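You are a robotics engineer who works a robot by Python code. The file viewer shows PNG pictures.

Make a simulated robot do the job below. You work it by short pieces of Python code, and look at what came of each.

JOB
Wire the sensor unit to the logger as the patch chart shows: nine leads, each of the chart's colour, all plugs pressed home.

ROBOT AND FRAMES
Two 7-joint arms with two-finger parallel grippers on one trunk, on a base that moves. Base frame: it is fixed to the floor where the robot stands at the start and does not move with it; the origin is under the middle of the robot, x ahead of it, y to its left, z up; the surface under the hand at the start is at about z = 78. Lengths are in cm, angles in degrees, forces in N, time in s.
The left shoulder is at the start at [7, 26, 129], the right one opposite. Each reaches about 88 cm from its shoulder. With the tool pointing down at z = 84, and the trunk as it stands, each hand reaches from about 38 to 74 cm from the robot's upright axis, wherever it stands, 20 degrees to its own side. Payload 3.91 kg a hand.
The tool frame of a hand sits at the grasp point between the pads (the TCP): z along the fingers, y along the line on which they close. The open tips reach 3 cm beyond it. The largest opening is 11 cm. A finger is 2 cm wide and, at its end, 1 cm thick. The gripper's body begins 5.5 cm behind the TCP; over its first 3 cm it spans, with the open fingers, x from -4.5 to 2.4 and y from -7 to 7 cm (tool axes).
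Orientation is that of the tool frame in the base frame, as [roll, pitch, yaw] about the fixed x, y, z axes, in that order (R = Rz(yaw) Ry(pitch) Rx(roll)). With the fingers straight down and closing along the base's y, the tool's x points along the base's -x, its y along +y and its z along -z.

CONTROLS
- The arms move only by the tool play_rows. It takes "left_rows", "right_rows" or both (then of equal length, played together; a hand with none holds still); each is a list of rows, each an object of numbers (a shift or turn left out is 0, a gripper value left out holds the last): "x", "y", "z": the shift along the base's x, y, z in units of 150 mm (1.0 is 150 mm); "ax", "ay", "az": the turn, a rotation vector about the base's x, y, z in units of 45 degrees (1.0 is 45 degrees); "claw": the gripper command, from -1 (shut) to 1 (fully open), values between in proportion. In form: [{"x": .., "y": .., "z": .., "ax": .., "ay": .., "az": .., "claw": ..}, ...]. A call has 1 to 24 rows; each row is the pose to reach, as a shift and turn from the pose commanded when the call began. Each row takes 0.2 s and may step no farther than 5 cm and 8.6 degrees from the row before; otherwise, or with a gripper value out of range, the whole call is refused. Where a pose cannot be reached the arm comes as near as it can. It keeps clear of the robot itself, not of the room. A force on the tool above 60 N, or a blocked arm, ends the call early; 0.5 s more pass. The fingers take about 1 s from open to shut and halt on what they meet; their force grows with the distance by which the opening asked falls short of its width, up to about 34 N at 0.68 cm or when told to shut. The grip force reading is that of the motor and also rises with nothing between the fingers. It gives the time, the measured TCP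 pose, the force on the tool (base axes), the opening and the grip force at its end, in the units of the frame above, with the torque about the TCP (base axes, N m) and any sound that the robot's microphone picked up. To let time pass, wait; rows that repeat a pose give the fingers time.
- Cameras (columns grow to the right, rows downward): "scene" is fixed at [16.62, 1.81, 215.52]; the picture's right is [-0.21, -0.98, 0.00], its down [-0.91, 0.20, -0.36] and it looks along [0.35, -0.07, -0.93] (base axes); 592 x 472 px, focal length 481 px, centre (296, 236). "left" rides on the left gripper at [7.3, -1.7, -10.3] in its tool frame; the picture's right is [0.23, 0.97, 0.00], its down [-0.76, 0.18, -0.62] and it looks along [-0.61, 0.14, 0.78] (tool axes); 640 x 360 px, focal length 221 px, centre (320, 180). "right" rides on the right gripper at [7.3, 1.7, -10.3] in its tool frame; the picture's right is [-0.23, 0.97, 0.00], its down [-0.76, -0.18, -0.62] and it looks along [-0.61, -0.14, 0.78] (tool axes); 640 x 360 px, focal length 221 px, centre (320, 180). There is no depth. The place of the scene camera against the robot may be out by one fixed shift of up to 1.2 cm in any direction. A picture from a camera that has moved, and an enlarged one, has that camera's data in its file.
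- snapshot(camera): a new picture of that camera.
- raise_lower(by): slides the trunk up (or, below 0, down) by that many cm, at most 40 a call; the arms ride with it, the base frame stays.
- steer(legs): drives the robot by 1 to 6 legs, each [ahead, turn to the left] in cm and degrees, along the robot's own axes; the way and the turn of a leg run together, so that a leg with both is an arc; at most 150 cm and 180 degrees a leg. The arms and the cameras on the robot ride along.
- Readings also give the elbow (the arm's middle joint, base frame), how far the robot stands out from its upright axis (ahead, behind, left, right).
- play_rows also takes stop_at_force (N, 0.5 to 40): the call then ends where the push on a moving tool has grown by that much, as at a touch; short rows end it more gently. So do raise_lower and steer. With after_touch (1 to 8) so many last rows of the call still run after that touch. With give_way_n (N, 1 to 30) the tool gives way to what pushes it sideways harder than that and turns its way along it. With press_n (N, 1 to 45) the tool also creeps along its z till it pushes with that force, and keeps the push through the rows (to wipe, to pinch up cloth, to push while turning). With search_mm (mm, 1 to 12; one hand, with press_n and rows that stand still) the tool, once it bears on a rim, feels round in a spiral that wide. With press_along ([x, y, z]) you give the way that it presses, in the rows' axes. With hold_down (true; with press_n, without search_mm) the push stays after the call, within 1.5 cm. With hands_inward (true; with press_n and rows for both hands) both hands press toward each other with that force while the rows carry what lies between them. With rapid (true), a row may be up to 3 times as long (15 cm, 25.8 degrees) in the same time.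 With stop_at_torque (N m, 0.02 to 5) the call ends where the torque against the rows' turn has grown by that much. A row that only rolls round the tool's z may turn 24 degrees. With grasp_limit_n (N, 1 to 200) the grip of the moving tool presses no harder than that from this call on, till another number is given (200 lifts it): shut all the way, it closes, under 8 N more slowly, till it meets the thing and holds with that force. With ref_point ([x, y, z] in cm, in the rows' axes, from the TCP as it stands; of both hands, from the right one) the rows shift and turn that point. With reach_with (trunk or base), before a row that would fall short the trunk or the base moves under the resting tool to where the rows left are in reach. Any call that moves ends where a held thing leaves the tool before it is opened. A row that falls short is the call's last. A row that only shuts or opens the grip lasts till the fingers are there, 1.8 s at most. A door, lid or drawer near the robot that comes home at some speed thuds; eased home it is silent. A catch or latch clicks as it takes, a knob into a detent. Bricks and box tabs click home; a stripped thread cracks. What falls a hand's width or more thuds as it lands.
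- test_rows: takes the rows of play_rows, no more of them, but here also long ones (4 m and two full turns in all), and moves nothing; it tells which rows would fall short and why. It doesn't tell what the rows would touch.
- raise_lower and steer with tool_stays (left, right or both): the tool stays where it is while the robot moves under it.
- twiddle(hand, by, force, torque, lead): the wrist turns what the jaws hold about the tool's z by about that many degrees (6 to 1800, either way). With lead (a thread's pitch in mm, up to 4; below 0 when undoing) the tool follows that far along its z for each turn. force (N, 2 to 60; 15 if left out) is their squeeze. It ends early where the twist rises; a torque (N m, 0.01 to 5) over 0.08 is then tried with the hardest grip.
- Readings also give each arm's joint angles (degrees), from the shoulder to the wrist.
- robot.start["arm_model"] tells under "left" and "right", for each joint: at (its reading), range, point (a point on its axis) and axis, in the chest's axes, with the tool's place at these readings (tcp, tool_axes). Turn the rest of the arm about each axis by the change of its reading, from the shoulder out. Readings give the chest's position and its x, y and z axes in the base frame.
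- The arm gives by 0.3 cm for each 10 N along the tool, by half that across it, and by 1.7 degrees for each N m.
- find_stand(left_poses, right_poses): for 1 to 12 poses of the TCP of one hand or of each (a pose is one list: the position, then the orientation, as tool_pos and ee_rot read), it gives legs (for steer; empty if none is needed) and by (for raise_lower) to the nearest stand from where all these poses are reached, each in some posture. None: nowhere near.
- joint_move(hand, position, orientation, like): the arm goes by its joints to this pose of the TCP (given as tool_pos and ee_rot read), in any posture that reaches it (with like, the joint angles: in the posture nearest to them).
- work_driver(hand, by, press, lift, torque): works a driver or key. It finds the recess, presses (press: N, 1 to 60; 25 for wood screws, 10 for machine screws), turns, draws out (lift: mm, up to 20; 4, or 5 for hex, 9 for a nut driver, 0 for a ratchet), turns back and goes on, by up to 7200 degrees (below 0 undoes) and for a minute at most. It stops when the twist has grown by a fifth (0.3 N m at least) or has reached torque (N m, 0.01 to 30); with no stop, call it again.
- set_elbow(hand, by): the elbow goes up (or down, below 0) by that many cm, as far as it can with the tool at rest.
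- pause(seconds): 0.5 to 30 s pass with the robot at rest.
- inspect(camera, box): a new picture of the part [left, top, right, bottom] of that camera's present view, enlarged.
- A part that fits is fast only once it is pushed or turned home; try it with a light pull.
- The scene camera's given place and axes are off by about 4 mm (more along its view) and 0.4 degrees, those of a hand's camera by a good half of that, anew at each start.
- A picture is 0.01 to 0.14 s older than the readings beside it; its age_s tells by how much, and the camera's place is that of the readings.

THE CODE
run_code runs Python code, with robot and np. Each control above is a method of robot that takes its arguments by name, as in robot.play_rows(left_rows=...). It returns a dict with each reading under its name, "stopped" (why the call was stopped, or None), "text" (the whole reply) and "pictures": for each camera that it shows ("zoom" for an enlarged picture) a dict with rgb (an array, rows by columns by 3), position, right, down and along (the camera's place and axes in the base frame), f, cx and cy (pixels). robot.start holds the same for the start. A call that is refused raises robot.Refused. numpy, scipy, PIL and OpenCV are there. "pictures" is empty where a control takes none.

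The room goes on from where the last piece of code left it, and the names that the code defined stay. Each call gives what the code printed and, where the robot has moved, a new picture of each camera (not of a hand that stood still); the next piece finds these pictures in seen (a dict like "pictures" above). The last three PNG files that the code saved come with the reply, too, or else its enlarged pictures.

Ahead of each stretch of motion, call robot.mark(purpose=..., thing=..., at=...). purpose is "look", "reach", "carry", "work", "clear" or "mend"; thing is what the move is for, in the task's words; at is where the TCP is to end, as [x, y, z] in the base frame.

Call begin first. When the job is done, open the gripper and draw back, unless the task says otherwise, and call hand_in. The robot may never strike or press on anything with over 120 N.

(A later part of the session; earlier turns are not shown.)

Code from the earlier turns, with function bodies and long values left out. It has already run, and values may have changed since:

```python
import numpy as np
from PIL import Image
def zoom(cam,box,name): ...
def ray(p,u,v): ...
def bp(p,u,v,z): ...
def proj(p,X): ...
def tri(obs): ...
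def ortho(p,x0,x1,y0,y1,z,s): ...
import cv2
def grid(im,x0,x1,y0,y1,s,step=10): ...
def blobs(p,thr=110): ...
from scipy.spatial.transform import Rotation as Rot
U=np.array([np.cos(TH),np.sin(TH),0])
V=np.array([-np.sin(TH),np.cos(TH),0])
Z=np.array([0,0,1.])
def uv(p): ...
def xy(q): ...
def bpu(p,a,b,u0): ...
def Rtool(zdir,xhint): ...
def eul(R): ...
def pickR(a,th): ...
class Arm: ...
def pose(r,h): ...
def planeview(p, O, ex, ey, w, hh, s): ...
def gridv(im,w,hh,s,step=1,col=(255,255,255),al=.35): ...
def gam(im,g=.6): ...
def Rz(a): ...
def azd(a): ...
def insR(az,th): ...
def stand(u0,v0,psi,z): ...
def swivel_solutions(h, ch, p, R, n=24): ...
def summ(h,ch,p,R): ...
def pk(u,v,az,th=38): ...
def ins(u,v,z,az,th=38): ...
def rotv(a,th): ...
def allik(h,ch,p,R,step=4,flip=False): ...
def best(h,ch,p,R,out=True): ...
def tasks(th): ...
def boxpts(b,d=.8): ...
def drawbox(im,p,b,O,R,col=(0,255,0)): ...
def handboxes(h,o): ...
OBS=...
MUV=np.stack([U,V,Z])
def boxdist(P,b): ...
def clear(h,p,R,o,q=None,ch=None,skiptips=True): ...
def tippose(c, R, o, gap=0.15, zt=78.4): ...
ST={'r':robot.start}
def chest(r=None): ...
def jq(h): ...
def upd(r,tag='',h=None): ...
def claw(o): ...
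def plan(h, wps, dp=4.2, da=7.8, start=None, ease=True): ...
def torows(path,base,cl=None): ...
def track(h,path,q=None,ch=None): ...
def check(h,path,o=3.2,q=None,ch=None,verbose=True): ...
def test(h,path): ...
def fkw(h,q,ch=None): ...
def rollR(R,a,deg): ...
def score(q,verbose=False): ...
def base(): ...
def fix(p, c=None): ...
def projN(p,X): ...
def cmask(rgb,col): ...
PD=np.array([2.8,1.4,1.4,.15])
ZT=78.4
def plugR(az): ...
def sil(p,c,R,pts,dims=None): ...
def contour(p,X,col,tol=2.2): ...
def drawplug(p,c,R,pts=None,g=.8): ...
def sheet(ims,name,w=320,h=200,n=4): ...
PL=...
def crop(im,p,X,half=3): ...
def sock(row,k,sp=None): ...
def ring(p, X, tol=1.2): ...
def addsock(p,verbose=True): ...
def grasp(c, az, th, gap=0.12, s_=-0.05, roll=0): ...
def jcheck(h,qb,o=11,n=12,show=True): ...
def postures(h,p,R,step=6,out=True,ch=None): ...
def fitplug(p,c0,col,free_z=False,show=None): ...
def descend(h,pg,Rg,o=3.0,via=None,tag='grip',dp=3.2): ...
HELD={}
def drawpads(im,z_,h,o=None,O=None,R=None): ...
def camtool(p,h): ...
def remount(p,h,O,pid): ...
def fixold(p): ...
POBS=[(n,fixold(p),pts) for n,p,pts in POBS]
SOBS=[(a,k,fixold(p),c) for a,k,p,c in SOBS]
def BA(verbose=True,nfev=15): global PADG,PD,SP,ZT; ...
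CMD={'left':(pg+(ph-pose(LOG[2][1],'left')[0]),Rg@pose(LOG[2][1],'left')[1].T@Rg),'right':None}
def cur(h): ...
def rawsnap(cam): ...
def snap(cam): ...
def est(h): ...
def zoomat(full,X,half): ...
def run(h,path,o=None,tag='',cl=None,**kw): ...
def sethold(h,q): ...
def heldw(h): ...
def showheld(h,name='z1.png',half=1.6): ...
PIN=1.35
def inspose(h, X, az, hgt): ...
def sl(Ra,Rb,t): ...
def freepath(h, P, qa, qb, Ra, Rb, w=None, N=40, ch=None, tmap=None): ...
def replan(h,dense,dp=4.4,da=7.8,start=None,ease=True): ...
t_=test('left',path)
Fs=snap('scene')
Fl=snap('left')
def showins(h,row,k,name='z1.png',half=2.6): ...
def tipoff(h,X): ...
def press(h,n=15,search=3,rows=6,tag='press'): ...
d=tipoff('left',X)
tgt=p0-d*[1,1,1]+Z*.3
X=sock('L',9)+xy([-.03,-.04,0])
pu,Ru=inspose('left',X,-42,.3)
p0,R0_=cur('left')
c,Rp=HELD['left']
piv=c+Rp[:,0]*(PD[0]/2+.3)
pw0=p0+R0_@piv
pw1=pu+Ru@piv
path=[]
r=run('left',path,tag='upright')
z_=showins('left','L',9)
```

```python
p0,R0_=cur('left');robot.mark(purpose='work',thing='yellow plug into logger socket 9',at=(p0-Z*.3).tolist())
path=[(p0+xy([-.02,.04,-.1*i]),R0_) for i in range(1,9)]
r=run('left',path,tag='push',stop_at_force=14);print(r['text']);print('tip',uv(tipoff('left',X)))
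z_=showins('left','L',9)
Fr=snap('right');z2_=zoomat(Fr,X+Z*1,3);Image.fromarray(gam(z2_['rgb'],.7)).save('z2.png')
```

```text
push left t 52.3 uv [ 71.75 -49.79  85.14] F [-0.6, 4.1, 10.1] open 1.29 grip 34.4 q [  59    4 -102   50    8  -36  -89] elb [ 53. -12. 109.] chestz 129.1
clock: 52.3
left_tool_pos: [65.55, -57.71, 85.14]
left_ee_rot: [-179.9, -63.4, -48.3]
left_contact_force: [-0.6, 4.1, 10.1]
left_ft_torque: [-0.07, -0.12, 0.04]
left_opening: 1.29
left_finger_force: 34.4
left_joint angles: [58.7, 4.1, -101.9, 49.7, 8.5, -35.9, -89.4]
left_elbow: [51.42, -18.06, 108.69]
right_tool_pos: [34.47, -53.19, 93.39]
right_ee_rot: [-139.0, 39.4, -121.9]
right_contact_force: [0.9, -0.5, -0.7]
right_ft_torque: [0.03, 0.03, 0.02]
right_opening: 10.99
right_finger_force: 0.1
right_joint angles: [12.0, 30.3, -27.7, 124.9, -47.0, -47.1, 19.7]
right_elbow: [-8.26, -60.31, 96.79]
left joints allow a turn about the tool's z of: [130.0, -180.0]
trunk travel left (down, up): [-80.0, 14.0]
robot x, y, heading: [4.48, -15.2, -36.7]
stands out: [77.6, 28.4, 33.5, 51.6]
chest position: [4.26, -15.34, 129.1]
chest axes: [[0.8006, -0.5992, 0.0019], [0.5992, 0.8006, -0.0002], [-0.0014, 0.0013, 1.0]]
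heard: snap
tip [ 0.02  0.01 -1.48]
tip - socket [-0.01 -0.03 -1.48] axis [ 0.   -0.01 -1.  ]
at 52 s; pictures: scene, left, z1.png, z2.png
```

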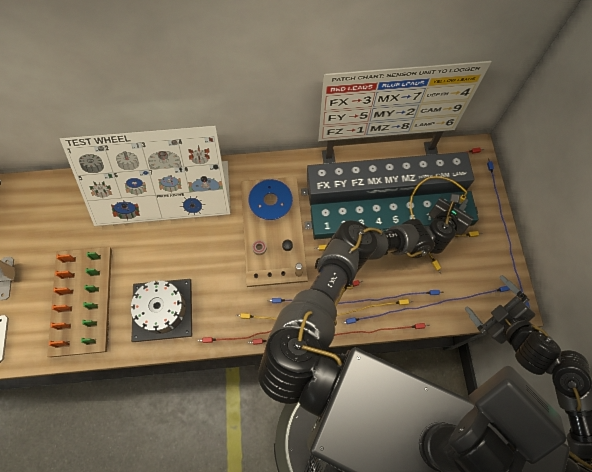

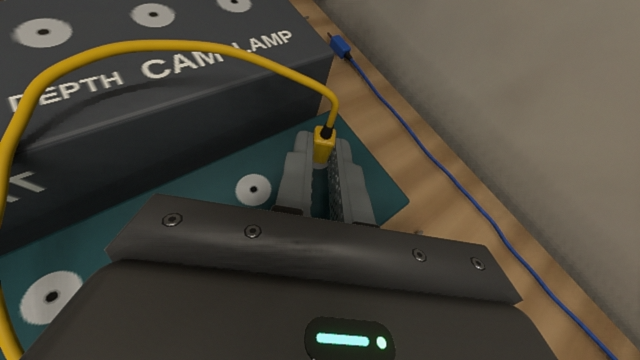

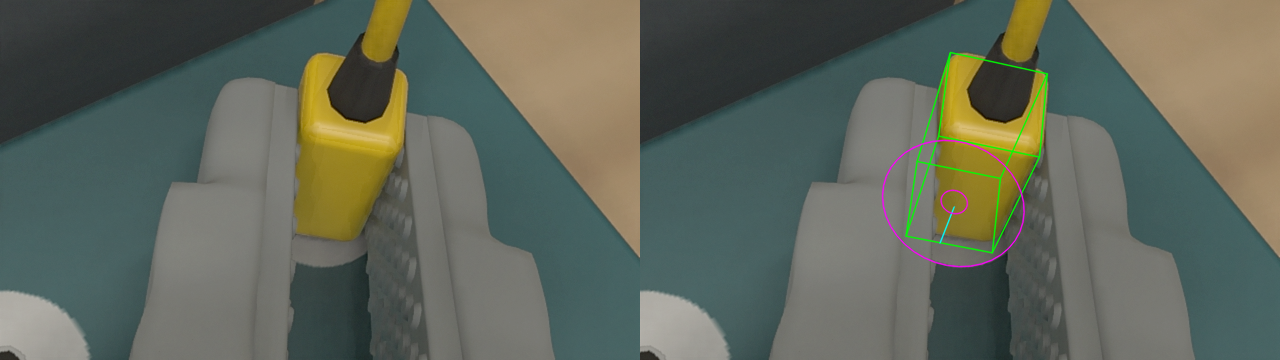

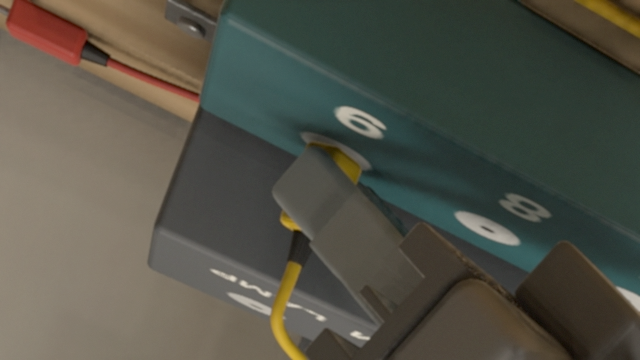

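```python
def heard(r): return [l for l in r['text'].split('\n') if 'heard' in l]
p0,R0_=cur('left');print('cmd - est',uv(p0-est('left')[0]))
robot.mark(purpose='work',thing='yellow plug in logger socket 9: light pull',at=(p0+Z*.45).tolist())
r=run('left',[(p0+Z*.25,R0_),(p0+Z*.45,R0_),(p0+Z*.45,R0_)],tag='pull');print(heard(r),[l for l in r['text'].split('\n') if 'mean' in l],'tip',uv(tipoff('left',X)))
```

```text
cmd - est [-0.02  0.01 -0.35]
pull left t 53.0 uv [ 71.76 -49.81  85.16] F [-1.3, 2.6, 4.4] open 1.29 grip 34.4 q [  59    4 -102   50    8  -36  -89] elb [ 53. -12. 109.] chestz 129.0
[] [] tip [-0.01  0.06 -1.48]
at 53 s; pictures: scene
```

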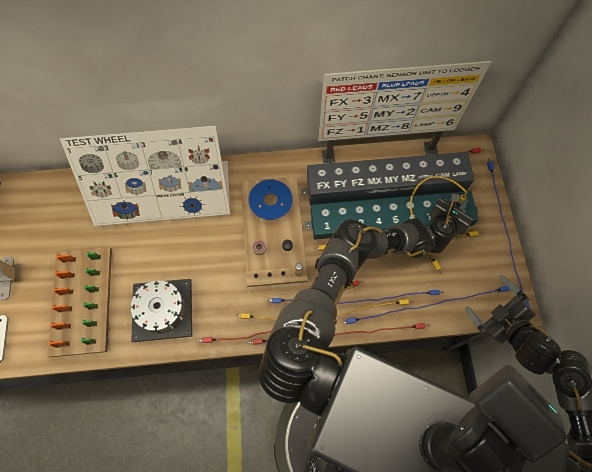

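```python
p0,R0_=cur('left')
r=run('left',[(p0+Z*.15,R0_)]*4,tag='pull');print(heard(r),r['left_contact_force'],'tip',uv(tipoff('left',X)),'cmd - est',uv(cur('left')[0]-est('left')[0]));print(r['text'][-300:])
```

```text
pull left t 53.9 uv [ 71.78 -49.82  85.17] F [-0.9, 2.1, 1.6] open 1.29 grip 33.9 q [  59    4 -102   51    7  -36  -89] elb [ 54. -12. 109.] chestz 129.01
[] [-0.9, 2.1, 1.6] tip [ 0.01  0.05 -1.45] cmd - est [-0.05  0.    0.18]
w a turn about the tool's z of: [130.0, -180.0]
trunk travel left (down, up): [-80.0, 14.0]
robot x, y, heading: [4.48, -15.2, -36.7]
stands out: [77.6, 28.4, 33.8, 51.6]
chest position: [4.48, -15.38, 129.01]
chest axes: [[0.8006, -0.5992, 0.0003], [0.5992, 0.8006, -0.0001], [-0.0002, 0.0003, 1.0]]
at 54 s; pictures: scene
```

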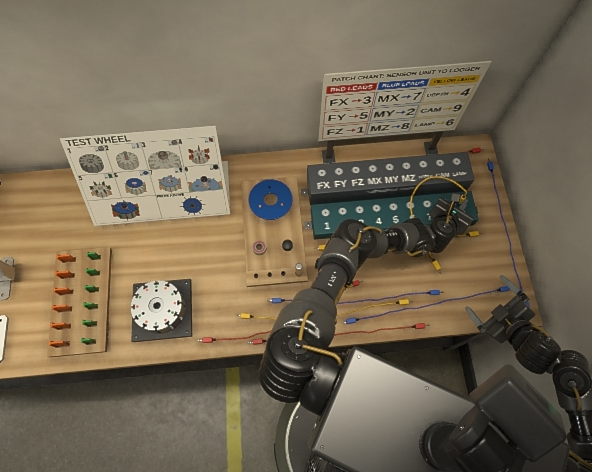

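```python
p0,R0_=cur('left')
r=run('left',[(p0+Z*.3,R0_)]*4,tag='pull');print(heard(r),r['left_contact_force'],'tip',uv(tipoff('left',X)),'cmd - est',uv(cur('left')[0]-est('left')[0]))
Fr=snap('right');z3_=zoomat(Fr,X+Z*1,3);Image.fromarray(np.hstack([gam(z2_['rgb'],.7),gam(z3_['rgb'],.7)])).save('z2.png')
```

```text
pull left t 54.8 uv [ 71.73 -49.88  85.16] F [-1.7, 3.3, -5.8] open 1.29 grip 34.0 q [  59    5 -101   51    7  -37  -89] elb [ 53. -12. 109.] chestz 128.96
  off target by [ 0.02 -0.06 -0.64] 1.0
[] [-1.7, 3.3, -5.8] tip [-0.01  0.03 -1.53] cmd - est [ 0. -0.  0.]
at 55 s; pictures: scene, z2.png
```

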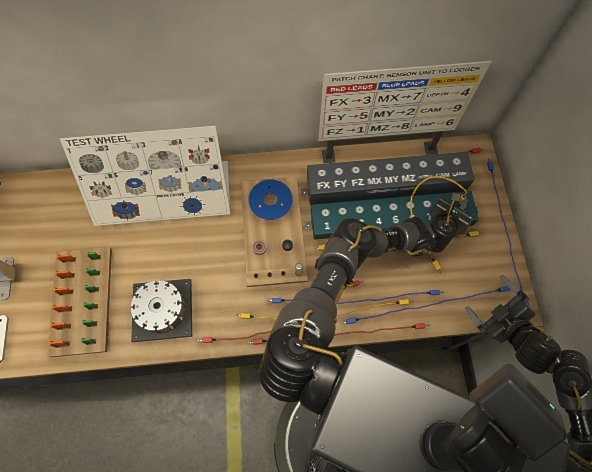

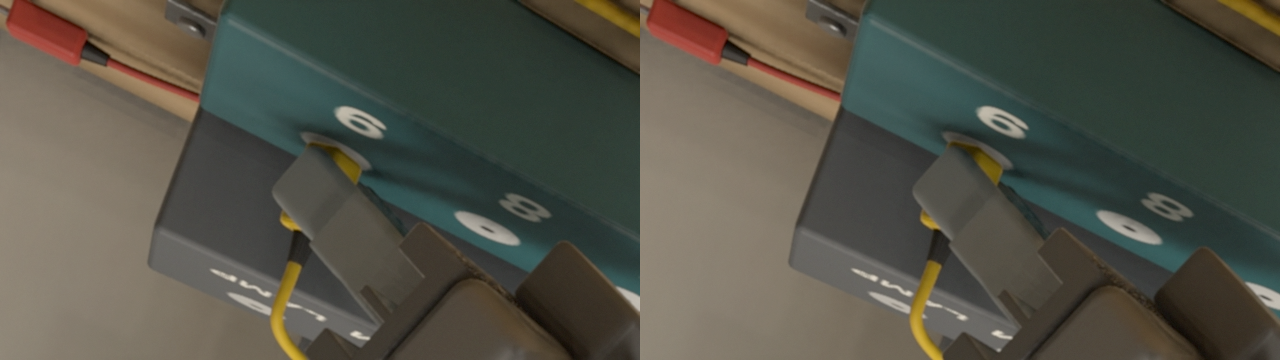

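```python
CMD['left']=(p0+Z*.3,R0_)
def run(h,path,o=None,tag='',cl=None,**kw):
    n=len(path)
    if cl is None and o is not None:
        o0=ST['r'][h+'_opening'];k=min(n,6);cl=[claw(o0+(o-o0)*min(1,(i+1)/k)) for i in range(n)]
    k=int(np.ceil(n/24));cuts=np.linspace(0,n,k+1).round().astype(int)
    for a,b in zip(cuts[:-1],cuts[1:]):
        r=upd(robot.play_rows(**{h+'_rows':torows(path[a:b],cur(h),None if cl is None else cl[a:b])},**kw),tag,h)
        pm,Rm=pose(r,h);d=np.linalg.norm(pm-path[b-1][0]);da=np.degrees(Rot.from_matrix(Rm@path[b-1][1].T).magnitude())
        if heard(r): print('  ',heard(r))
        if d>.5 or da>1.5: print('  off target by',uv(pm-path[b-1][0]),round(da,1))
        if r.get('stopped') or 'press_n' in kw or 'short' in r['text']:
            print('  ',[l for l in r['text'].split('\n') if 'short' in l]);CMD[h]=None;O,R=est(h);CMD[h]=(O,R);break
        CMD[h]=path[b-1]
    return r
c_,Rc=chest();pe,Re=est('left');park=Rc@np.array([37,33,0])+c_*[1,1,0]+Z*108
best_=None
for az in(-40,-20,0):
    for th in(27,40):
        Rp_=insR(-30+az,th)
        for o in postures('left',park,Rp_,8):
            sc=np.abs(o[0]-jq('left')).sum()-2*min(o[2],25)
            if best_ is None or sc<best_[0]: best_=(sc,Rp_,o)
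print(best_[2]);Rpark=best_[1]
b1=pe-Re[:,2]*4+Z*1.5;b2=pe-Re[:,2]*10+Z*6
path=plan('left',[(b1,Re),(b2,sl(Re,Rpark,.15)),(park,Rpark)],start=(pe,Re));tr=check('left',path,3);t_=test('left',path)
assert not any('short' in k for k in t_) and len(path)<=22
robot.mark(purpose='clear',thing='yellow plug in logger socket 9',at=park.tolist())
r=run('left',[(pe+Z*.15,Re)]*2+path,cl=[claw(3)]*(len(path)+2),tag='release')
Fs=snap('scene');z_=zoomat(Fs,xy([68,-45,84]),20);Image.fromarray(z_['rgb']).save('z2.png')
Fr=snap('right');z3_=zoomat(Fr,X+Z*2,4);Image.fromarray(gam(z3_['rgb'],.7)).save('z1.png')
```

```text
Traceback (most recent call last):
  File "code48", line 25, in <module>
    print(best_[2]);Rpark=best_[1]
          ~~~~~^^^
TypeError: 'NoneType' object is not subscriptable
at 55 s; pictures: none, as the robot has not moved
```

```python
for qp in([10,35,-30,110,10,-20,-85],[15,40,-35,112,15,-15,-85],[20,45,-45,110,10,-15,-85]):
    p,R,pts=fkw('left',qp);p2,R2,pts2=fkw('left',qp,stand(6.2,-14.8,35,129))
    print(qp,'now',uv(p),R[:,2]@MUV.T,'after turn',uv(p2),'elbow',uv(pts2[3]))
```

```text
[10, 35, -30, 110, 10, -20, -85] now [ 71.03 -23.08 100.19] [ 0.68 -0.73 -0.04] after turn [ 40.78  40.33 100.27] elbow [-8.03 31.97 98.06]
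[15, 40, -35, 112, 15, -15, -85] now [ 71.44 -23.33 105.93] [ 0.64 -0.76  0.11] after turn [ 41.17  40.59 106.01] elbow [ -7.79  35.23 100.55]
[20, 45, -45, 110, 10, -15, -85] now [ 69.26 -25.13 101.3 ] [ 0.53 -0.85 -0.05] after turn [ 41.89  37.86 101.38] elbow [ -7.85  37.93 103.14]
at 55 s; pictures: none, as the robot has not moved
```

```python
qp=np.array([8,36,-25,126,10,-18,-85.]);park,Rpark,_=fkw('left',qp);p2,R2,pts2=fkw('left',qp,stand(6.2,-14.8,35,129));print(uv(park),uv(p2))
pe,Re=est('left');b1=pe-Re[:,2]*4+Z*1.5;b2=pe-Re[:,2]*10+Z*6
path=plan('left',[(b1,Re),(b2,sl(Re,Rpark,.15)),(park,Rpark)],start=(pe,Re));tr=check('left',path,3);t_=test('left',path)
assert not any('short' in k for k in t_) and len(path)<=22
robot.mark(purpose='clear',thing='yellow plug in logger socket 9',at=park.tolist())
r=run('left',[(pe+Z*.15,Re)]*2+path,cl=[claw(3)]*(len(path)+2),tag='release')
Fs=snap('scene');z_=zoomat(Fs,xy([68,-45,84]),20);Image.fromarray(z_['rgb']).save('z2.png')
Fr=snap('right');z3_=zoomat(Fr,X+Z*2,4);Image.fromarray(gam(z3_['rgb'],.7)).save('z1.png')
```

```text
[ 65.35 -22.78 112.61] [ 38.12  35.29 112.68]
rows 13 clear 1.8 logger @0 ikerr 0.01 margins [105  32  42  19  21  59  78] qend [  54   54 -102  125   63  -21  -79] elbow end [ 57.  19. 114.] min v -10.0 min z 110.0
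test: every row is in reach
release left t 58.3 uv [ 65.29 -22.68 112.43] F [-1.0, -0.2, -0.1] open 2.96 grip 0.0 q [ 52  54 -99 124  61 -20 -79] elb [ 57.  19. 113.] chestz 128.96
at 58 s; pictures: scene, left, z2.png, z1.png
```

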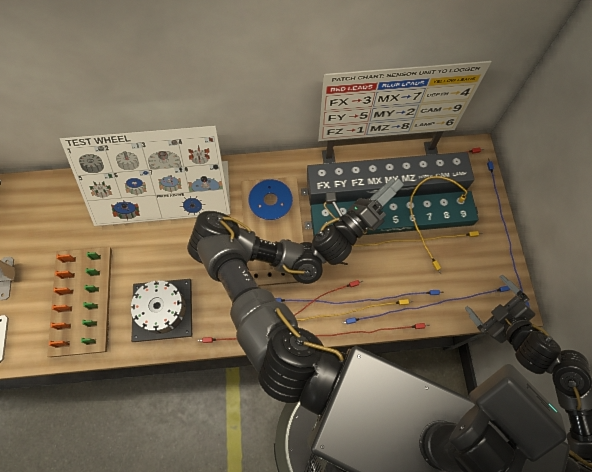

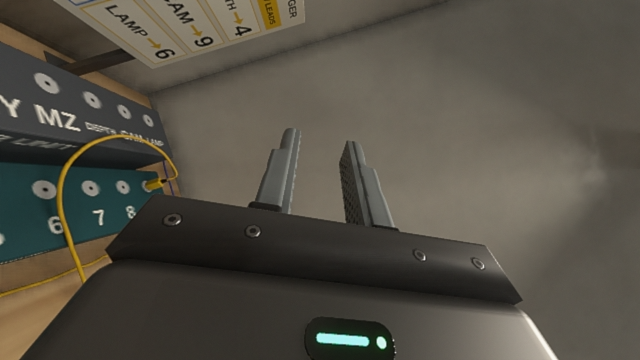

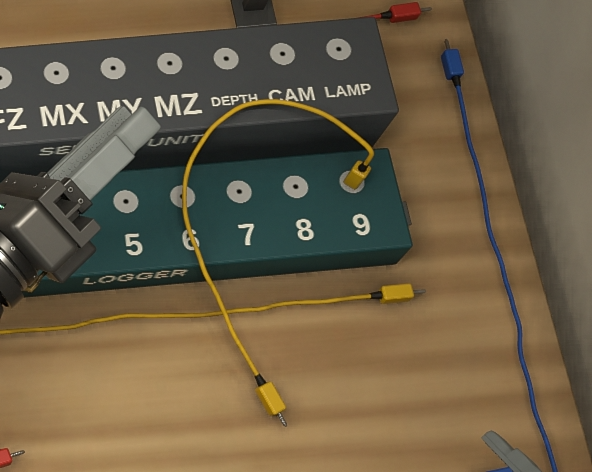

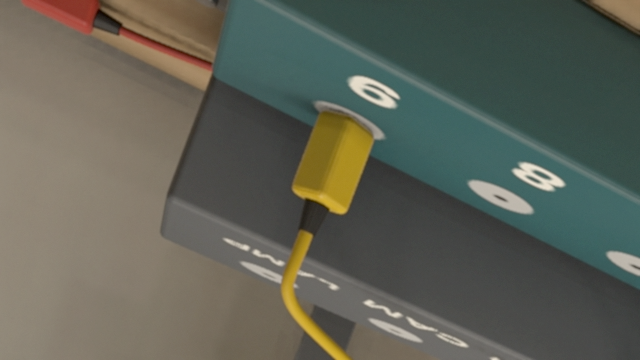

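```python
for psi in(-10,10,20,28,35,40):
    ch=stand(6.2,-14.8,psi,129);p,R,_=fkw('right',jq('right'),ch);print(psi,uv(p),clear('right',p,R,11,jq('right'),ch,skiptips=False))
def r3pose(th,roll,o=1.6,gap=.1):
    q=PL['R3r'];a=azd(q[2]);R=Rot.from_rotvec(a*np.radians(roll)).as_matrix()@pickR(a,th)
    if (R[:,2]@U)<(pickR(a,th)[:,2]@U): R=Rot.from_rotvec(-a*np.radians(roll)).as_matrix()@pickR(a,th)
    tips=np.array([[x,y,3] for x in(-1,1) for y in(-o/2-.8,o/2+.8)])@R.T;mid=R[:,2]*3
    hgt=gap+mid[2]-tips[:,2].min();c=xy([q[0],q[1],ZT+.65])-a*.05
    lat=R[:,1]-Z*R[2,1];lat/=np.linalg.norm(lat)
    tip=c+Z*(hgt-.65);tip-=lat*((tip-c)@R[:,1])/(lat@R[:,1])
    return tip-mid,R,hgt
for psi in(35,45):
 for zz in(118,112,106):
  ch=stand(6.2,-14.8,psi,zz)
  for th in(5,10,14):
    for roll in(8,12,16,20):
        p,R,hg=r3pose(th,roll);s=[(o,clear('right',p,R,2.8,o[0],ch)) for o in allik('right',ch,p,R,step=8) if o[2]>12 and o[1][1]>-63]
        s=[x for x in s if x[1][0]>.6]
        if s: b=max(s,key=lambda x:x[0][2]);print(psi,zz,th,roll,'tip h %.2f'%hg,'%.1f %s'%b[1],np.round(b[0][0]).astype(int),np.round(b[0][1]))
```

```text
-10 [ 50.08 -35.03  93.29] (np.float64(4.445307989016136), 'wall')
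10 [ 54.35 -18.8   93.29] (np.float64(9.394575664601618), 'table')
20 [ 54.31 -10.38  93.29] (np.float64(7.037877119125926), 'rod')
28 [53.23 -3.73 93.29] (np.float64(4.864610375691505), 'rod')
35 [51.53  1.92 93.29] (np.float64(7.08757713078124), 'rod')
40 [49.9   5.81 93.29] (np.float64(7.479089985429949), 'rod')
35 118 5 16 tip h 0.62 1.3 chart [ 50  53  38  16  -1 -67  60] [ 59. -48. 106.]
35 118 5 20 tip h 0.73 2.2 chart [ 41  48  47  32  -2 -72  60] [ 58. -47. 102.]
35 118 10 16 tip h 0.71 1.1 chart [ 44  49  38  29   4 -71  60] [ 59. -46. 103.]
35 118 10 20 tip h 0.81 1.9 chart [ 38  46  44  38   3 -73  60] [ 57. -46. 100.]
35 118 14 16 tip h 0.77 1.0 chart [ 40  48  34  34   0 -72  68] [ 58. -46. 101.]
35 118 14 20 tip h 0.87 1.8 sensor [ 35  45  40  42  -1 -73  68] [ 56. -46.  99.]
35 112 5 16 tip h 0.62 1.3 chart [ 47  51  40  34   0 -82  60] [ 59. -47.  99.]
35 112 5 20 tip h 0.73 2.2 chart [ 40  52  45  38 -27 -79  84] [ 57. -49.  97.]
35 112 10 16 tip h 0.71 1.1 chart [ 42  53  36  37 -21 -80  84] [ 58. -48.  98.]
35 112 10 20 tip h 0.81 1.9 chart [ 48  45  41  40  35 -77  28] [ 60. -43.  97.]
35 112 14 16 tip h 0.77 1.0 chart [ 40  53  32  39 -26 -80  92] [ 58. -49.  97.]
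35 112 14 20 tip h 0.87 1.8 sensor [ 36  55  33  41 -41 -75 108] [ 57. -50.  97.]
35 106 5 16 tip h 0.62 1.3 chart [ 52  58  35  30 -35 -85  92] [ 59. -50.  97.]
35 106 5 20 tip h 0.73 2.2 chart [ 47  58  41  35 -44 -83 100] [ 58. -51.  95.]
35 106 10 16 tip h 0.71 1.1 chart [ 49  58  32  35 -40 -85 100] [ 59. -50.  96.]
35 106 10 20 tip h 0.81 1.9 chart [ 44  58  37  40 -48 -82 108] [ 58. -51.  94.]
35 106 14 16 tip h 0.77 1.0 chart [ 48  58  28  37 -45 -83 108] [ 59. -50.  95.]
35 106 14 20 tip h 0.87 1.8 sensor [ 53  47  29  43  49 -82  20] [ 61. -43.  93.]
45 118 5 16 tip h 0.62 1.3 chart [ 30  58  63  26   3 -73  52] [ 60. -45. 104.]
45 118 5 20 tip h 0.73 2.2 chart [ 26  54  69  36   1 -75  52] [ 59. -44. 100.]
45 118 10 16 tip h 0.71 1.1 chart [ 25  55  60  35  -1 -75  60] [ 59. -44. 101.]
45 118 10 20 tip h 0.81 1.9 chart [ 24  51  65  42   5 -75  52] [ 59. -43.  99.]
45 118 14 16 tip h 0.77 1.0 chart [ 23  53  57  40   3 -75  60] [ 59. -44.  99.]
45 118 14 20 tip h 0.87 1.8 sensor [ 15  53  61  44 -21 -72  84] [ 57. -46.  98.]
45 112 5 16 tip h 0.62 1.3 chart [ 26  61  64  35 -22 -82  76] [ 60. -47.  98.]
45 112 5 20 tip h 0.73 2.2 chart [ 38  56  61  38  35 -80  20] [ 62. -42.  98.]
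45 112 10 16 tip h 0.71 1.1 chart [ 21  61  60  37 -34 -80  92] [ 59. -47.  98.]
45 112 10 20 tip h 0.81 1.9 chart [ 17  60  64  41 -43 -77 100] [ 58. -48.  97.]
45 112 14 16 tip h 0.77 1.0 chart [ 19  61  56  40 -38 -78 100] [ 59. -48.  97.]
45 112 14 20 tip h 0.87 1.8 sensor [ 14  60  60  44 -46 -75 108] [ 58. -49.  96.]
45 106 5 16 tip h 0.62 1.3 chart [ 30  67  62  33 -40 -86  92] [ 60. -48.  96.]
45 106 5 20 tip h 0.73 2.2 chart [ 25  66  67  36 -49 -84 100] [ 59. -49.  95.]
45 106 10 16 tip h 0.71 1.1 chart [ 48  60  42  34  51 -83  12] [ 64. -42.  96.]
45 106 10 20 tip h 0.81 1.9 chart [112  62 111  43  50  20 -76] [ 64. -42. 111.]
45 106 14 16 tip h 0.77 1.0 chart [110  60 114  42  46  26 -76] [ 65. -41. 110.]
45 106 14 20 tip h 0.87 1.8 sensor [110  58 110  49  47  17 -76] [ 65. -40. 111.]
at 58 s; pictures: none, as the robot has not moved
```

```python
pg,Rg,_=r3pose(13,17)
robot.mark(purpose='reach',thing='red lead behind the sensor unit',at=pg.tolist())
r=upd(robot.steer(legs=[[0,66.5]]),'turn');print(base(),r['stands out'])
for h in CMD: CMD[h]=None;CMD[h]=est(h)
```

```text
turn left t 61.8 uv [ 36.88  36.19 112.34] F [0.1, 1.4, 0.9] open 2.96 grip 0.1 q [ 52  54 -99 124  62 -20 -79] elb [ -5.  45. 114.] chestz 128.96
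turn right t 61.8 uv [51.26  3.04 93.34] F [0.0, 0.0, -0.3] open 10.99 grip 0.0 q [ 12  30 -28 125 -47 -47  20] elb [ 46. -40.  97.] chestz 128.96
(array([  6.48, -14.81, 128.96]), np.float64(36.44650221177218)) [58.9, 28.4, 61.7, 51.6]
at 62 s; pictures: scene, right, left
```

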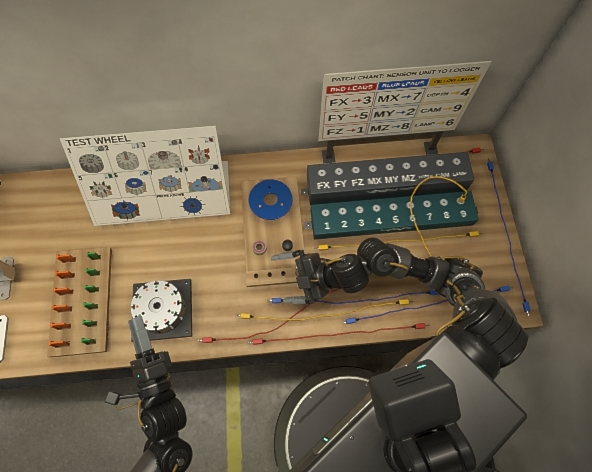

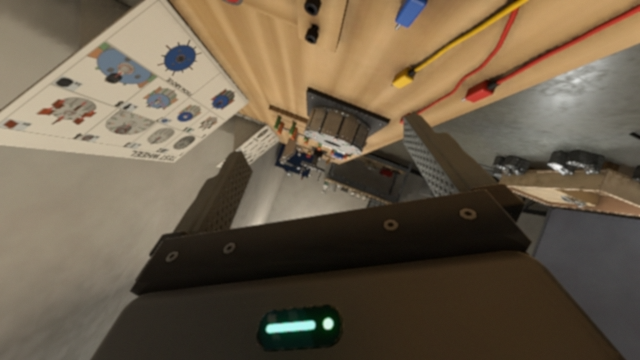

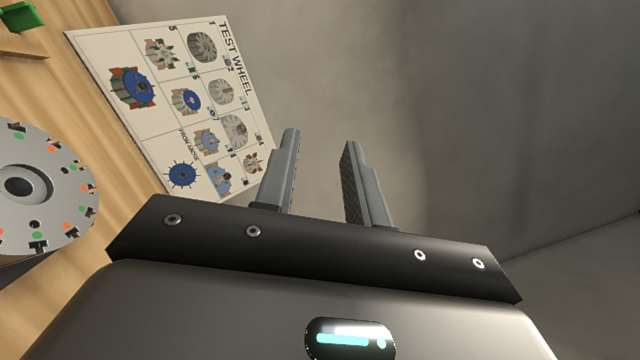

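```python
c_,Rc=chest();DZ=11;ch2=(c_-Z*DZ,Rc)
sg=[(o,clear('right',pg,Rg,2.8,o[0],ch2)) for o in postures('right',pg,Rg,4,out=False,ch=ch2)]
for o,c in sg[:4]: print(np.round(o[0]),np.round(o[1]),round(o[2]),c)
ph=pg+Z*8-U*2.5-V*.3
for o in postures('right',ph,Rg,6,out=False,ch=ch2)[:8]:
    print(np.round(o[0]),np.round(o[1]),round(o[2]),clear('right',ph,Rg,11,o[0],ch2),jcheck('right',o[0],show=False))
```

```text
[ 36.  47.  41.  38.   2. -74.  64.] [ 58. -46. 100.] 36 (np.float64(1.2019160157490467), 'chart')
[ 35.  48.  40.  38.  -2. -74.  68.] [ 58. -46. 100.] 36 (np.float64(1.2019160157490467), 'chart')
[ 37.  47.  41.  38.   6. -74.  60.] [ 58. -45. 100.] 36 (np.float64(1.2019160157490467), 'chart')
[ 35.  49.  40.  38.  -6. -74.  72.] [ 58. -46. 100.] 36 (np.float64(1.2019160157490467), 'chart')
[ 98.  47. 115.  48.  50.  14. -70.] [ 64. -41. 120.] 32 (np.float64(3.286863302250012), 'back') (np.float64(-13.329884038054814), 'wall')
[ 45.  46.  35.  46.  54. -84.  14.] [ 60. -43. 102.] 30 (np.float64(3.286863302250012), 'back') (np.float64(-4.529515693897977), 'back')
[ 32.  55.  46.  48. -50. -86. 110.] [ 57. -50. 102.] 29 (np.float64(3.286863302250012), 'back') (np.float64(-0.7495197637653632), 'chart')
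[ 42.  46.  35.  49.  49. -86.  20.] [ 59. -44. 101.] 29 (np.float64(3.286863302250012), 'back') (np.float64(-3.8450546710937488), 'back')
[ 33.  56.  44.  45. -56. -83. 116.] [ 57. -51. 103.] 28 (np.float64(3.286863302250012), 'back') (np.float64(-0.74547844054932), 'chart')
[ 95.  46. 110.  45.  56.   9. -64.] [ 64. -41. 119.] 28 (np.float64(3.286863302250012), 'back') (np.float64(-13.322298040315701), 'wall')
[ 32.  53.  48.  51. -45. -88. 104.] [ 57. -49. 101.] 27 (np.float64(3.286863302250012), 'back') (np.float64(-0.739903318741483), 'chart')
[102.  47. 120.  51.  45.  17. -76.] [ 64. -41. 121.] 27 (np.float64(3.286863302250012), 'back') (np.float64(-13.347887248730942), 'wall')
at 62 s; pictures: none, as the robot has not moved
```

```python
def showpath(h,path,tr,k=3):
    for i in sorted(set(list(range(0,len(path),k))+[len(path)-1])):
        p,R=path[i];print(i,uv(p).round(1),'z',R[:,2]@MUV.T,'x',R[:,0]@MUV.T,np.round(tr[i][0]).astype(int),'%.1f %s'%clear(h,p,R,3,tr[i][0],chest()))
def near(h,p,R,q,ch=None,w=2):
    s=postures(h,p,R,3,out=False,ch=ch);return min(s,key=lambda o:np.linalg.norm(o[0]-q)-w*min(o[2],25))[0]
pp=ph+Z*DZ;qe=near('right',pp,Rg,np.array([36,47,41,50,0,-88,66.]),w=.5);print(qe)
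p0,R0_=cur('right')
dense,Q=freepath('right',[p0,xy([58,-8,98]),xy([70,-32,101]),xy([80,-53,102]),pp],jq('right'),qe,R0_,Rg)
path=replan('right',dense,dp=4.6);tr=check('right',path,4);test('right',path);showpath('right',path,tr)
tr2=check('right',plan('right',[(pg,Rg)],start=(ph,Rg),dp=2),2.8,q=tr[-1][0],ch=ch2)
```

```text
[ 31.68  46.83  45.28  58.32  -1.19 -91.62  65.  ]
rows 29 clear 3.7 chart @28 ikerr 0.00 margins [ 49  56 103   3  38  11 112] qend [ 32  47  44  58   4 -92  60] elbow end [ 57. -46. 109.] min v -56.0 min z 97.0
test: right hand would fall short: row 22, 23, 24 (row 22: the arm is stretched; short by 2.4 cm and 172.0 degrees; another posture of the arm reaches the last pose; with reach_with the robot looks for a place from which the rows are in reach)
0 [52.4  1.2 94.2] z [ 0.22  0.79 -0.58] x [ 0.49 -0.6  -0.63] [ 11  33 -26 128 -46 -48  21] 5.2 rod
3 [58.9 -9.7 98.3] z [ 0.51  0.65 -0.55] x [ 0.31 -0.75 -0.59] [  0  45 -14 139 -40 -57  29] 10.0 rod
6 [ 63.7 -19.   99.8] z [ 0.73  0.4  -0.55] x [ 0.01 -0.81 -0.58] [-11  49  -2 141 -32 -68  35] 9.9 wall
9 [ 66.8 -25.4 100.5] z [ 0.82  0.17 -0.54] x [-0.3  -0.68 -0.67] [-16  43  10 140 -27 -77  39] 10.0 wall
12 [ 69.8 -31.6 101. ] z [ 0.84 -0.04 -0.55] x [-0.51 -0.42 -0.75] [-16  38  18 137 -22 -83  44] 11.2 wall
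15 [ 72.9 -38.5 101.4] z [ 0.78 -0.24 -0.58] x [-0.61 -0.08 -0.79] [-14  35  25 131 -15 -89  47] 12.2 sensor
18 [ 76.  -45.7 101.8] z [ 0.65 -0.4  -0.64] x [-0.59  0.26 -0.76] [ -8  35  32 121  -9 -95  51] 12.3 sensor
21 [ 79.4 -52.1 102. ] z [ 0.46 -0.47 -0.75] x [-0.48  0.58 -0.66] [   2   37   36  106   -4 -101   54] 10.5 chart
24 [ 83.6 -57.2 101.7] z [ 0.27 -0.39 -0.88] x [-0.29  0.84 -0.46] [  16   42   39   85    0 -104   57] 6.5 chart
27 [ 88.9 -61.4 100.9] z [ 0.28 -0.22 -0.93] x [-0.04  0.97 -0.24] [ 30  46  43  61   4 -94  60] 4.4 chart
28 [ 89.6 -62.  100.7] z [ 0.3  -0.2  -0.93] x [-0.    0.98 -0.22] [ 32  47  44  58   4 -92  60] 3.7 chart
rows 6 clear 1.2 chart @5 ikerr 0.02 margins [ 98  69 103  36  80  25 110] qend [ 36  47  41  38   4 -74  62] elbow end [ 58. -45. 100.] min v -46.0 min z 98.0
at 62 s; pictures: scene
```

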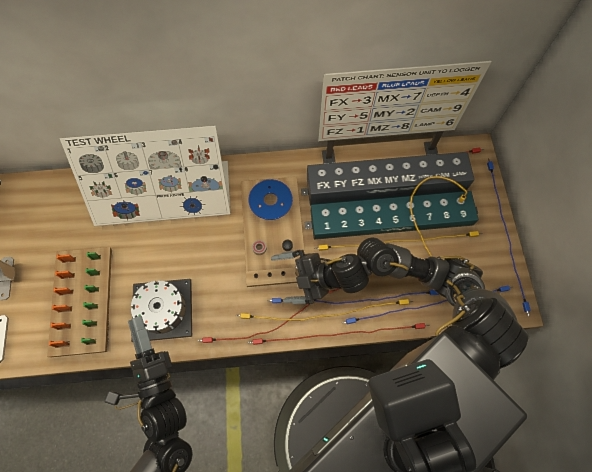

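```python
def torows(path,base,cl=None):
    p0,R0_=base;rows=[];prev=np.zeros(3)
    for i,(p,R) in enumerate(path):
        d=(p-p0)/15;a=np.degrees(Rot.from_matrix(R@R0_.T).as_rotvec());n=np.linalg.norm(a)
        if n>1e-6:
            b=a*(n-360)/n
            if np.linalg.norm(b-prev)<np.linalg.norm(a-prev): a=b
        prev=a;a=a/45
        row=dict(x=float(d[0]),y=float(d[1]),z=float(d[2]),ax=float(a[0]),ay=float(a[1]),az=float(a[2]))
        if cl is not None and cl[i] is not None: row['claw']=float(cl[i])
        rows.append(row)
    return rows
def ok(t_): return not any('short' in k for k in t_)
def fit24(h,dense,dp=4.5,da=8.0,nmax=24,start=None):
    path=replan(h,dense,dp,da,start);f=1
    while len(path)>nmax and f<1.5: f+=.03;path=replan(h,dense,dp*f,da*f,start)
    return path,({'rapid':True} if f>1.04 else {})
dense,Q=freepath('right',[p0,xy([61,-6,98]),xy([75,-30,101]),xy([83,-52,102]),pp],jq('right'),qe,R0_,Rg)
path,kw=fit24('right',dense);tr=check('right',path,4);t_=test('right',path);showpath('right',path,tr,4);print(kw)
assert ok(t_)
r=run('right',path,o=3.0,tag='toR3',**kw)
```

```text
rows 24 clear 3.4 chart @21 ikerr 0.01 margins [ 58  55 103  10  38  13 111] qend [ 32  47  44  58   4 -92  61] elbow end [ 57. -46. 109.] min v -53.0 min z 97.0
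test: every row is in reach
0 [53.2  1.5 94.3] z [ 0.24  0.78 -0.57] x [ 0.48 -0.61 -0.63] [ 11  32 -26 127 -46 -48  21] 5.1 rod
4 [ 65.6 -12.4  99.2] z [ 0.66  0.53 -0.53] x [ 0.08 -0.76 -0.65] [  0  44  -8 134 -34 -62  33] 13.0 logger
8 [ 72.6 -24.9 100.6] z [ 0.84  0.13 -0.53] x [-0.37 -0.57 -0.73] [ -8  44   6 131 -23 -75  42] 11.6 sensor
12 [ 77.3 -36.1 101.4] z [ 0.79 -0.2  -0.58] x [-0.6  -0.08 -0.79] [ -6  36  21 123 -15 -86  46] 11.8 sensor
16 [ 81.1 -47.3 101.9] z [ 0.57 -0.41 -0.71] x [-0.54  0.46 -0.7 ] [  3  36  32 109  -7 -97  52] 8.8 chart
20 [ 85.8 -56.8 101.6] z [ 0.29 -0.34 -0.9 ] x [-0.25  0.88 -0.41] [  21   42   39   80    0 -102   57] 4.6 chart
23 [ 89.6 -62.  100.7] z [ 0.3  -0.2  -0.93] x [-0.    0.98 -0.22] [ 32  47  44  58   4 -92  61] 3.7 chart
{'rapid': True}
toR3 right t 67.0 uv [ 89.66 -62.13 100.82] F [0.1, -0.2, 1.1] open 2.96 grip 0.2 q [ 33  47  43  57   8 -91  58] elb [ 57. -46. 110.] chestz 128.93
at 67 s; pictures: scene, right
```

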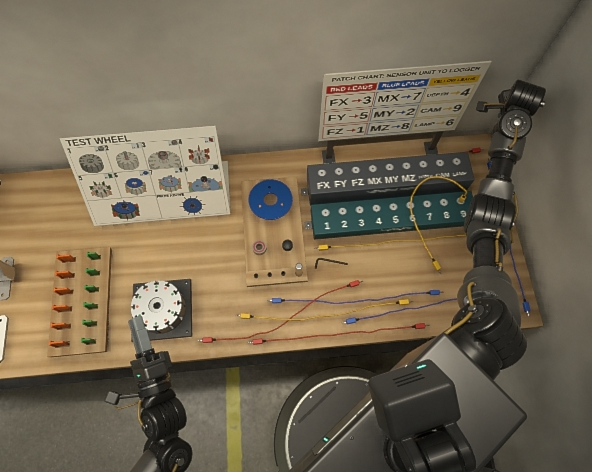

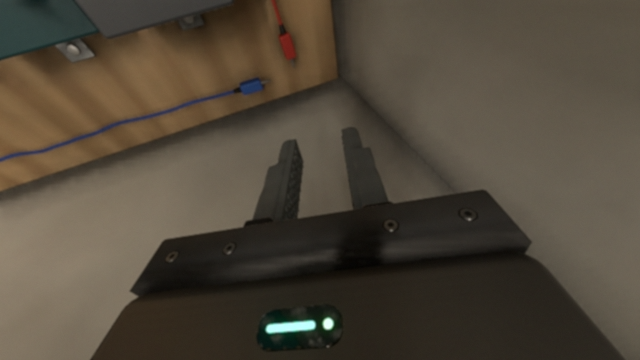

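```python
def measure(cam,nm,full=None,show=None,keep=True,half=2.6):
    full=full or snap(cam);z_=zoomat(full,xy([*PL[nm][:2],ZT+.65]),half)
    if z_ is None: print(nm,'not in view');return None
    r_=fitplug(z_,PL[nm],nm[0],show=show)
    if r_ is not None and keep: POBS.append((nm,z_,r_[1]))
    return None if r_ is None else r_[0]
def trunk(by,tag='trunk',**kw):
    r=upd(robot.raise_lower(by=by,**kw),tag)
    for h in CMD:
        if kw.get('tool_stays') not in(h,'both'): CMD[h]=(CMD[h][0]+Z*by,CMD[h][1])
        print('  ',h,'cmd - reading',uv(CMD[h][0]-pose(r,h)[0]))
    return r
Fr=snap('right');print(PL['R3r'],PL['B3f']);measure('right','R3r',Fr);measure('right','B3f',Fr)
r=trunk(-DZ)
Fr=snap('right');x=measure('right','R3r',Fr,'z1.png');measure('right','B3f',Fr,'z2.png')
```

```text
(np.float64(93.05315086920649), np.float64(-62.31765571417387), np.float64(-85.90513183114477)) (np.float64(86.95530053179844), np.float64(-65.60115876202195), np.float64(-1.0498363155308865))
plug right [ 92.93 -62.42 -86.55] med res 0.019
plug right [ 86.85 -65.68  -0.42] med res 0.019
trunk left t 69.0 uv [ 37.08  36.27 101.48] F [0.2, -0.1, 0.7] open 2.96 grip 0.1 q [ 52  54 -99 124  62 -20 -79] elb [ -5.  45. 102.] chestz 118.04
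trunk right t 69.0 uv [ 89.59 -61.99  89.92] F [-0.6, 0.0, 0.3] open 2.96 grip 0.1 q [ 33  47  44  57   4 -91  60] elb [ 57. -46.  99.] chestz 118.04
   left cmd - reading [-0.08  0.01 -0.06]
   right cmd - reading [ 0.02  0.04 -0.19]
plug right [ 92.75 -62.19 -86.38] med res 0.012
plug right [ 86.73 -65.46   0.05] med res 0.015
at 69 s; pictures: scene, right, left, z1.png, z2.png
```

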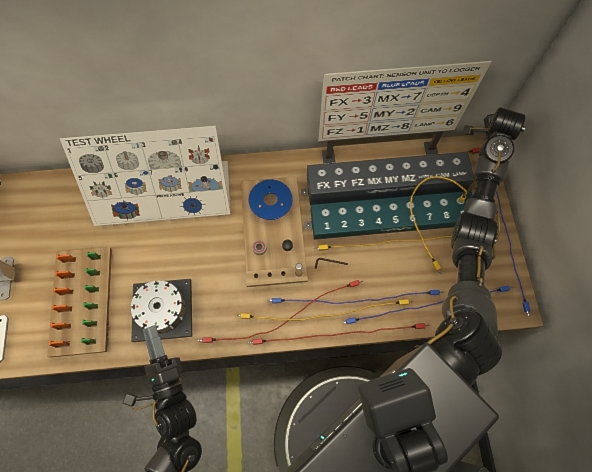

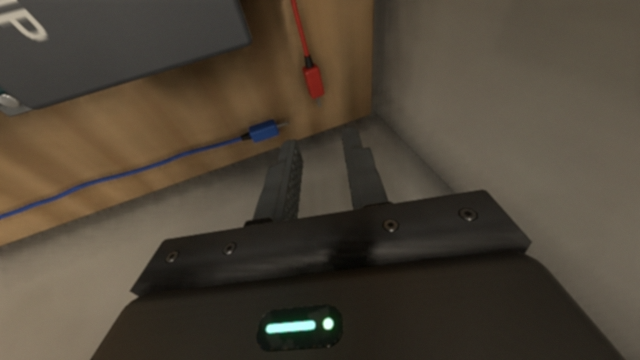

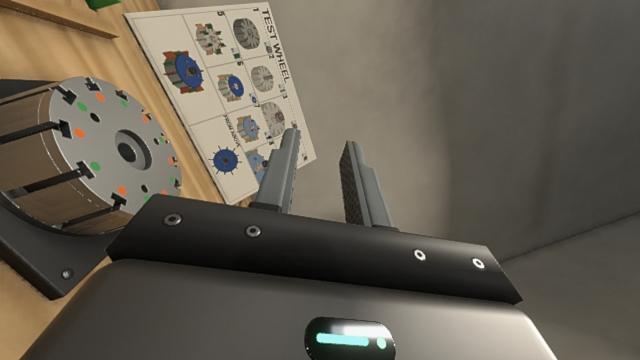

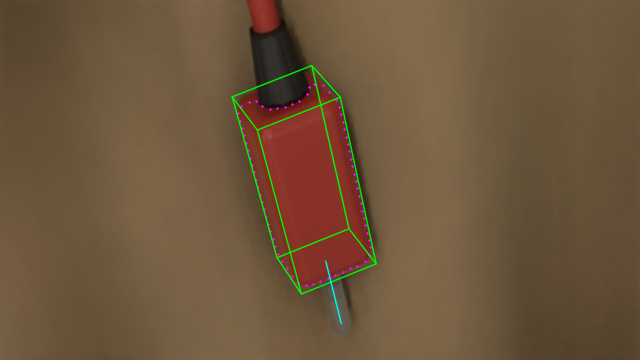

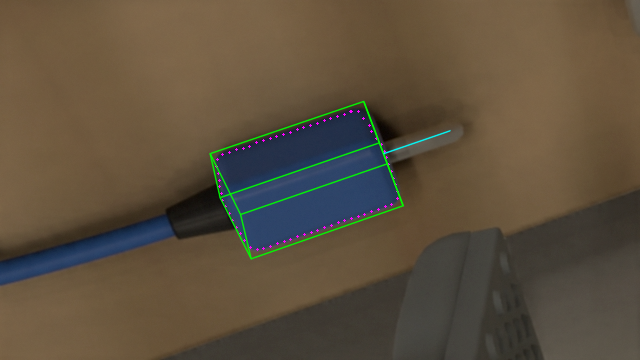

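```python
for k in(8,9):
    z_=zoomat(Fr,sock('S',k),2.2)
    if z_ is not None: addsock(z_)
O,R=Fr['O'],Fr['R'];ims=[]
for g in(1,-1):
    z_=zoomat(Fr,O+R@[0,g*1.5,3],1.0);im=gam(z_['rgb'],.55).copy();ims.append(drawpads(im,z_,'right',None,O,R))
Image.fromarray(np.hstack(ims)).save('z1.png')
BA();print(np.round(PL['R3r'],2),np.round(PL['B3f'],2))
print('cmd',uv(CMD['right'][0]),'read',uv(pose(ST['r'],'right')[0]),'cam',uv(camtool(rawsnap('right'),'right')[0]))
```

```text
it 7 cost 163.5 {'scene': array([-0.12,  1.86, -0.1 ,  0.72, -0.19, -0.04]), 'left': array([-0.06, -0.21,  0.01, -0.05,  0.03, -0.06]), 'right': array([-0.09, -0.07, -0.24, -0.04,  0.03, -0.17])} 
PD [2.7  1.32 1.32 0.17] ZT 78.14 +- 0.05 SP [-30.93   5.18  -0.02  73.72  82.57  85.19  86.57  -0.01] [0.04 0.01 0.08 0.04 0.05 0.05 0.05 0.02] pad [0.95 5.53 2.98] 
DP {0: [0.04, -0.01, 0.02], 1: [0.03, -0.05, -0.0], 3: [-0.02, 0.04, -0.05], 4: [-0.05, 0.06, 0.01], 5: [0.0, -0.02, 0.01], 13: [0.0, -0.0, 0.0], 26: [-0.03, 0.08, -0.05], 27: [0.09, -0.07, 0.08]}
[ 92.89 -62.31 -86.32] [ 86.82 -65.57  -0.57]
cmd [ 89.61 -61.96  89.73] read [ 89.59 -61.99  89.92] cam [ 89.54 -62.04  89.84]
at 69 s; pictures: z1.png
```

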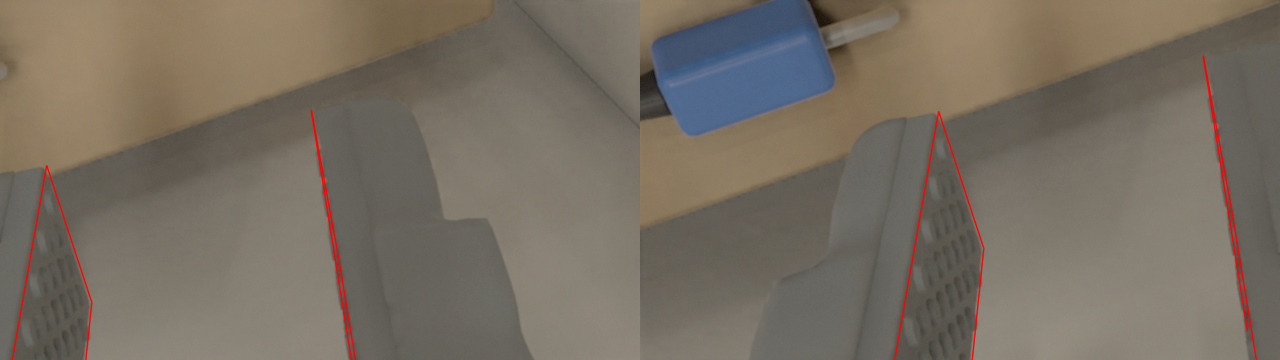

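```python
def rebase(h):
    O,R=est(h);CMD[h]=(O,CMD[h][1])
rebase('right')
pg1,Rg,h1=r3pose(13,17,o=2.4,gap=0.0);pg,Rg,h2=r3pose(13,17,o=1.5,gap=-.03);print(h1,h2,uv(pg1),uv(pg))
path=plan('right',[(pg1-Rg[:,2]*2.5,Rg),(pg1,Rg)],dp=2.2);tr=check('right',path,2.6);t_=test('right',path+[(pg,Rg)]);assert ok(t_)
cl=[claw(2.5)]*len(path)+[claw(2.5),claw(1.9),-1,-1]
r=run('right',path+[(pg1,Rg),(pg,Rg),(pg,Rg),(pg,Rg)],cl=cl,tag='grip')
sethold('right',PL['R3r']);zh=showheld('right')
```

```text
0.7998651725734107 0.6382979054481797 [ 91.94 -61.64  81.73] [ 91.99 -61.64  81.57]
rows 6 clear 1.3 chart @5 ikerr 0.01 margins [ 99  69 104  35  79  25 110] qend [ 37  47  40  37   4 -73  62] elbow end [ 58. -45. 100.] min v -46.0 min z 99.0
test: every row is in reach
grip right t 71.4 uv [ 92.04 -61.51  81.72] F [-0.6, 0.7, 4.7] open 1.35 grip 34.4 q [ 37  47  40  37   5 -74  62] elb [ 58. -45. 100.] chestz 118.07
held c [-0.1   0.    3.07] tilt 13.1
at 71 s; pictures: scene, right, z1.png
```

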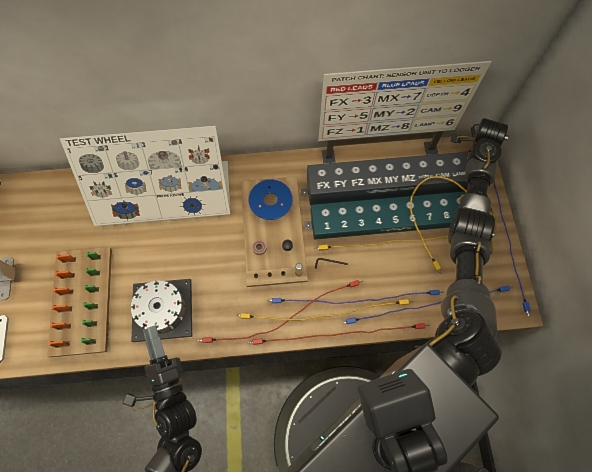

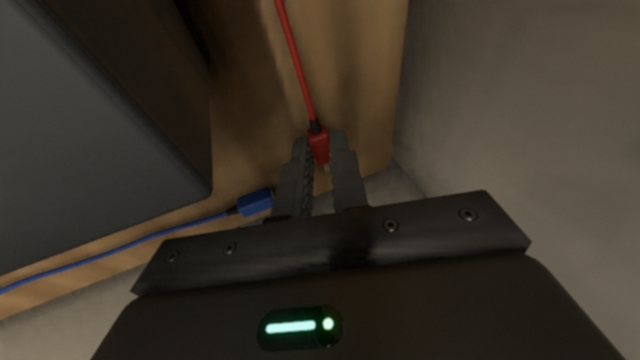

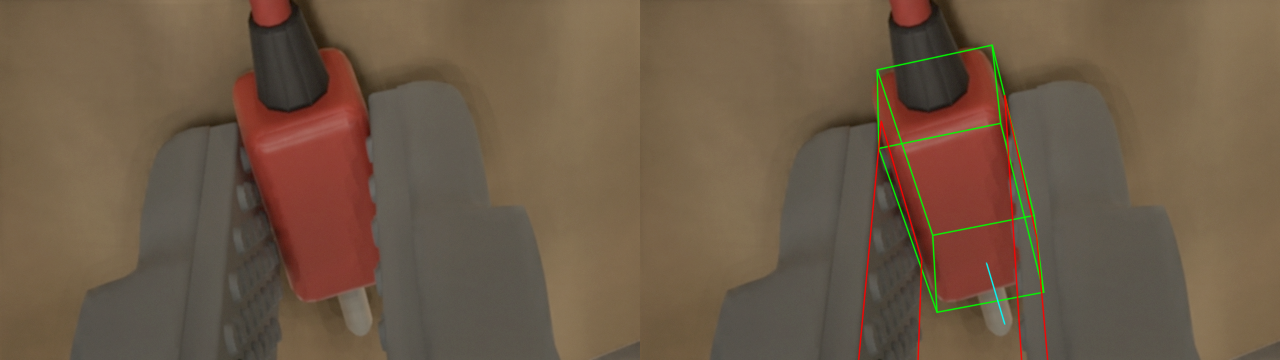

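```python
PIN=1.48
OBS['pL9']=((72.9,74.5),(-52.4,-50.8),(70,87))
p0,R0_=cur('right');pi_,Ri=inspose('right',sock('L',5),8,PIN+1.8)
for o in postures('right',pi_,Ri,8)[:8]: print(np.round(o[0]),np.round(o[1]),round(o[2]),clear('right',pi_,Ri,1.3,o[0],chest()))
for az in(20,35):
    p_,R_=inspose('right',sock('L',5),az,0)
    for o in postures('right',p_,R_,8)[:3]: print(az,np.round(o[0]),np.round(o[1]),round(o[2]),clear('right',p_,R_,1.3,o[0],chest()))
```

```text
[ -15.   59.  -35.  127.   72.  -42. -156.] [ 43. -59.  97.] 12 (np.float64(3.694551759543259), 'logger')
20 [ -34.   47.    0.  120.   28.  -26. -140.] [ 34. -61.  95.] 24 (np.float64(0.41455175954325796), 'logger')
20 [  -9.   73.  -55.  119.   67.  -31. -132.] [ 48. -60. 104.] 17 (np.float64(0.41455175954325796), 'logger')
35 [ -39.   46.   16.  115.    4.   -8. -132.] [ 33. -62.  96.] 27 (np.float64(0.41455175954325796), 'logger')
35 [  18.   83.  -91.  112.   64.  -16. -116.] [ 51. -60. 111.] 20 (np.float64(0.41455175954325796), 'logger')
at 71 s; pictures: none, as the robot has not moved
```

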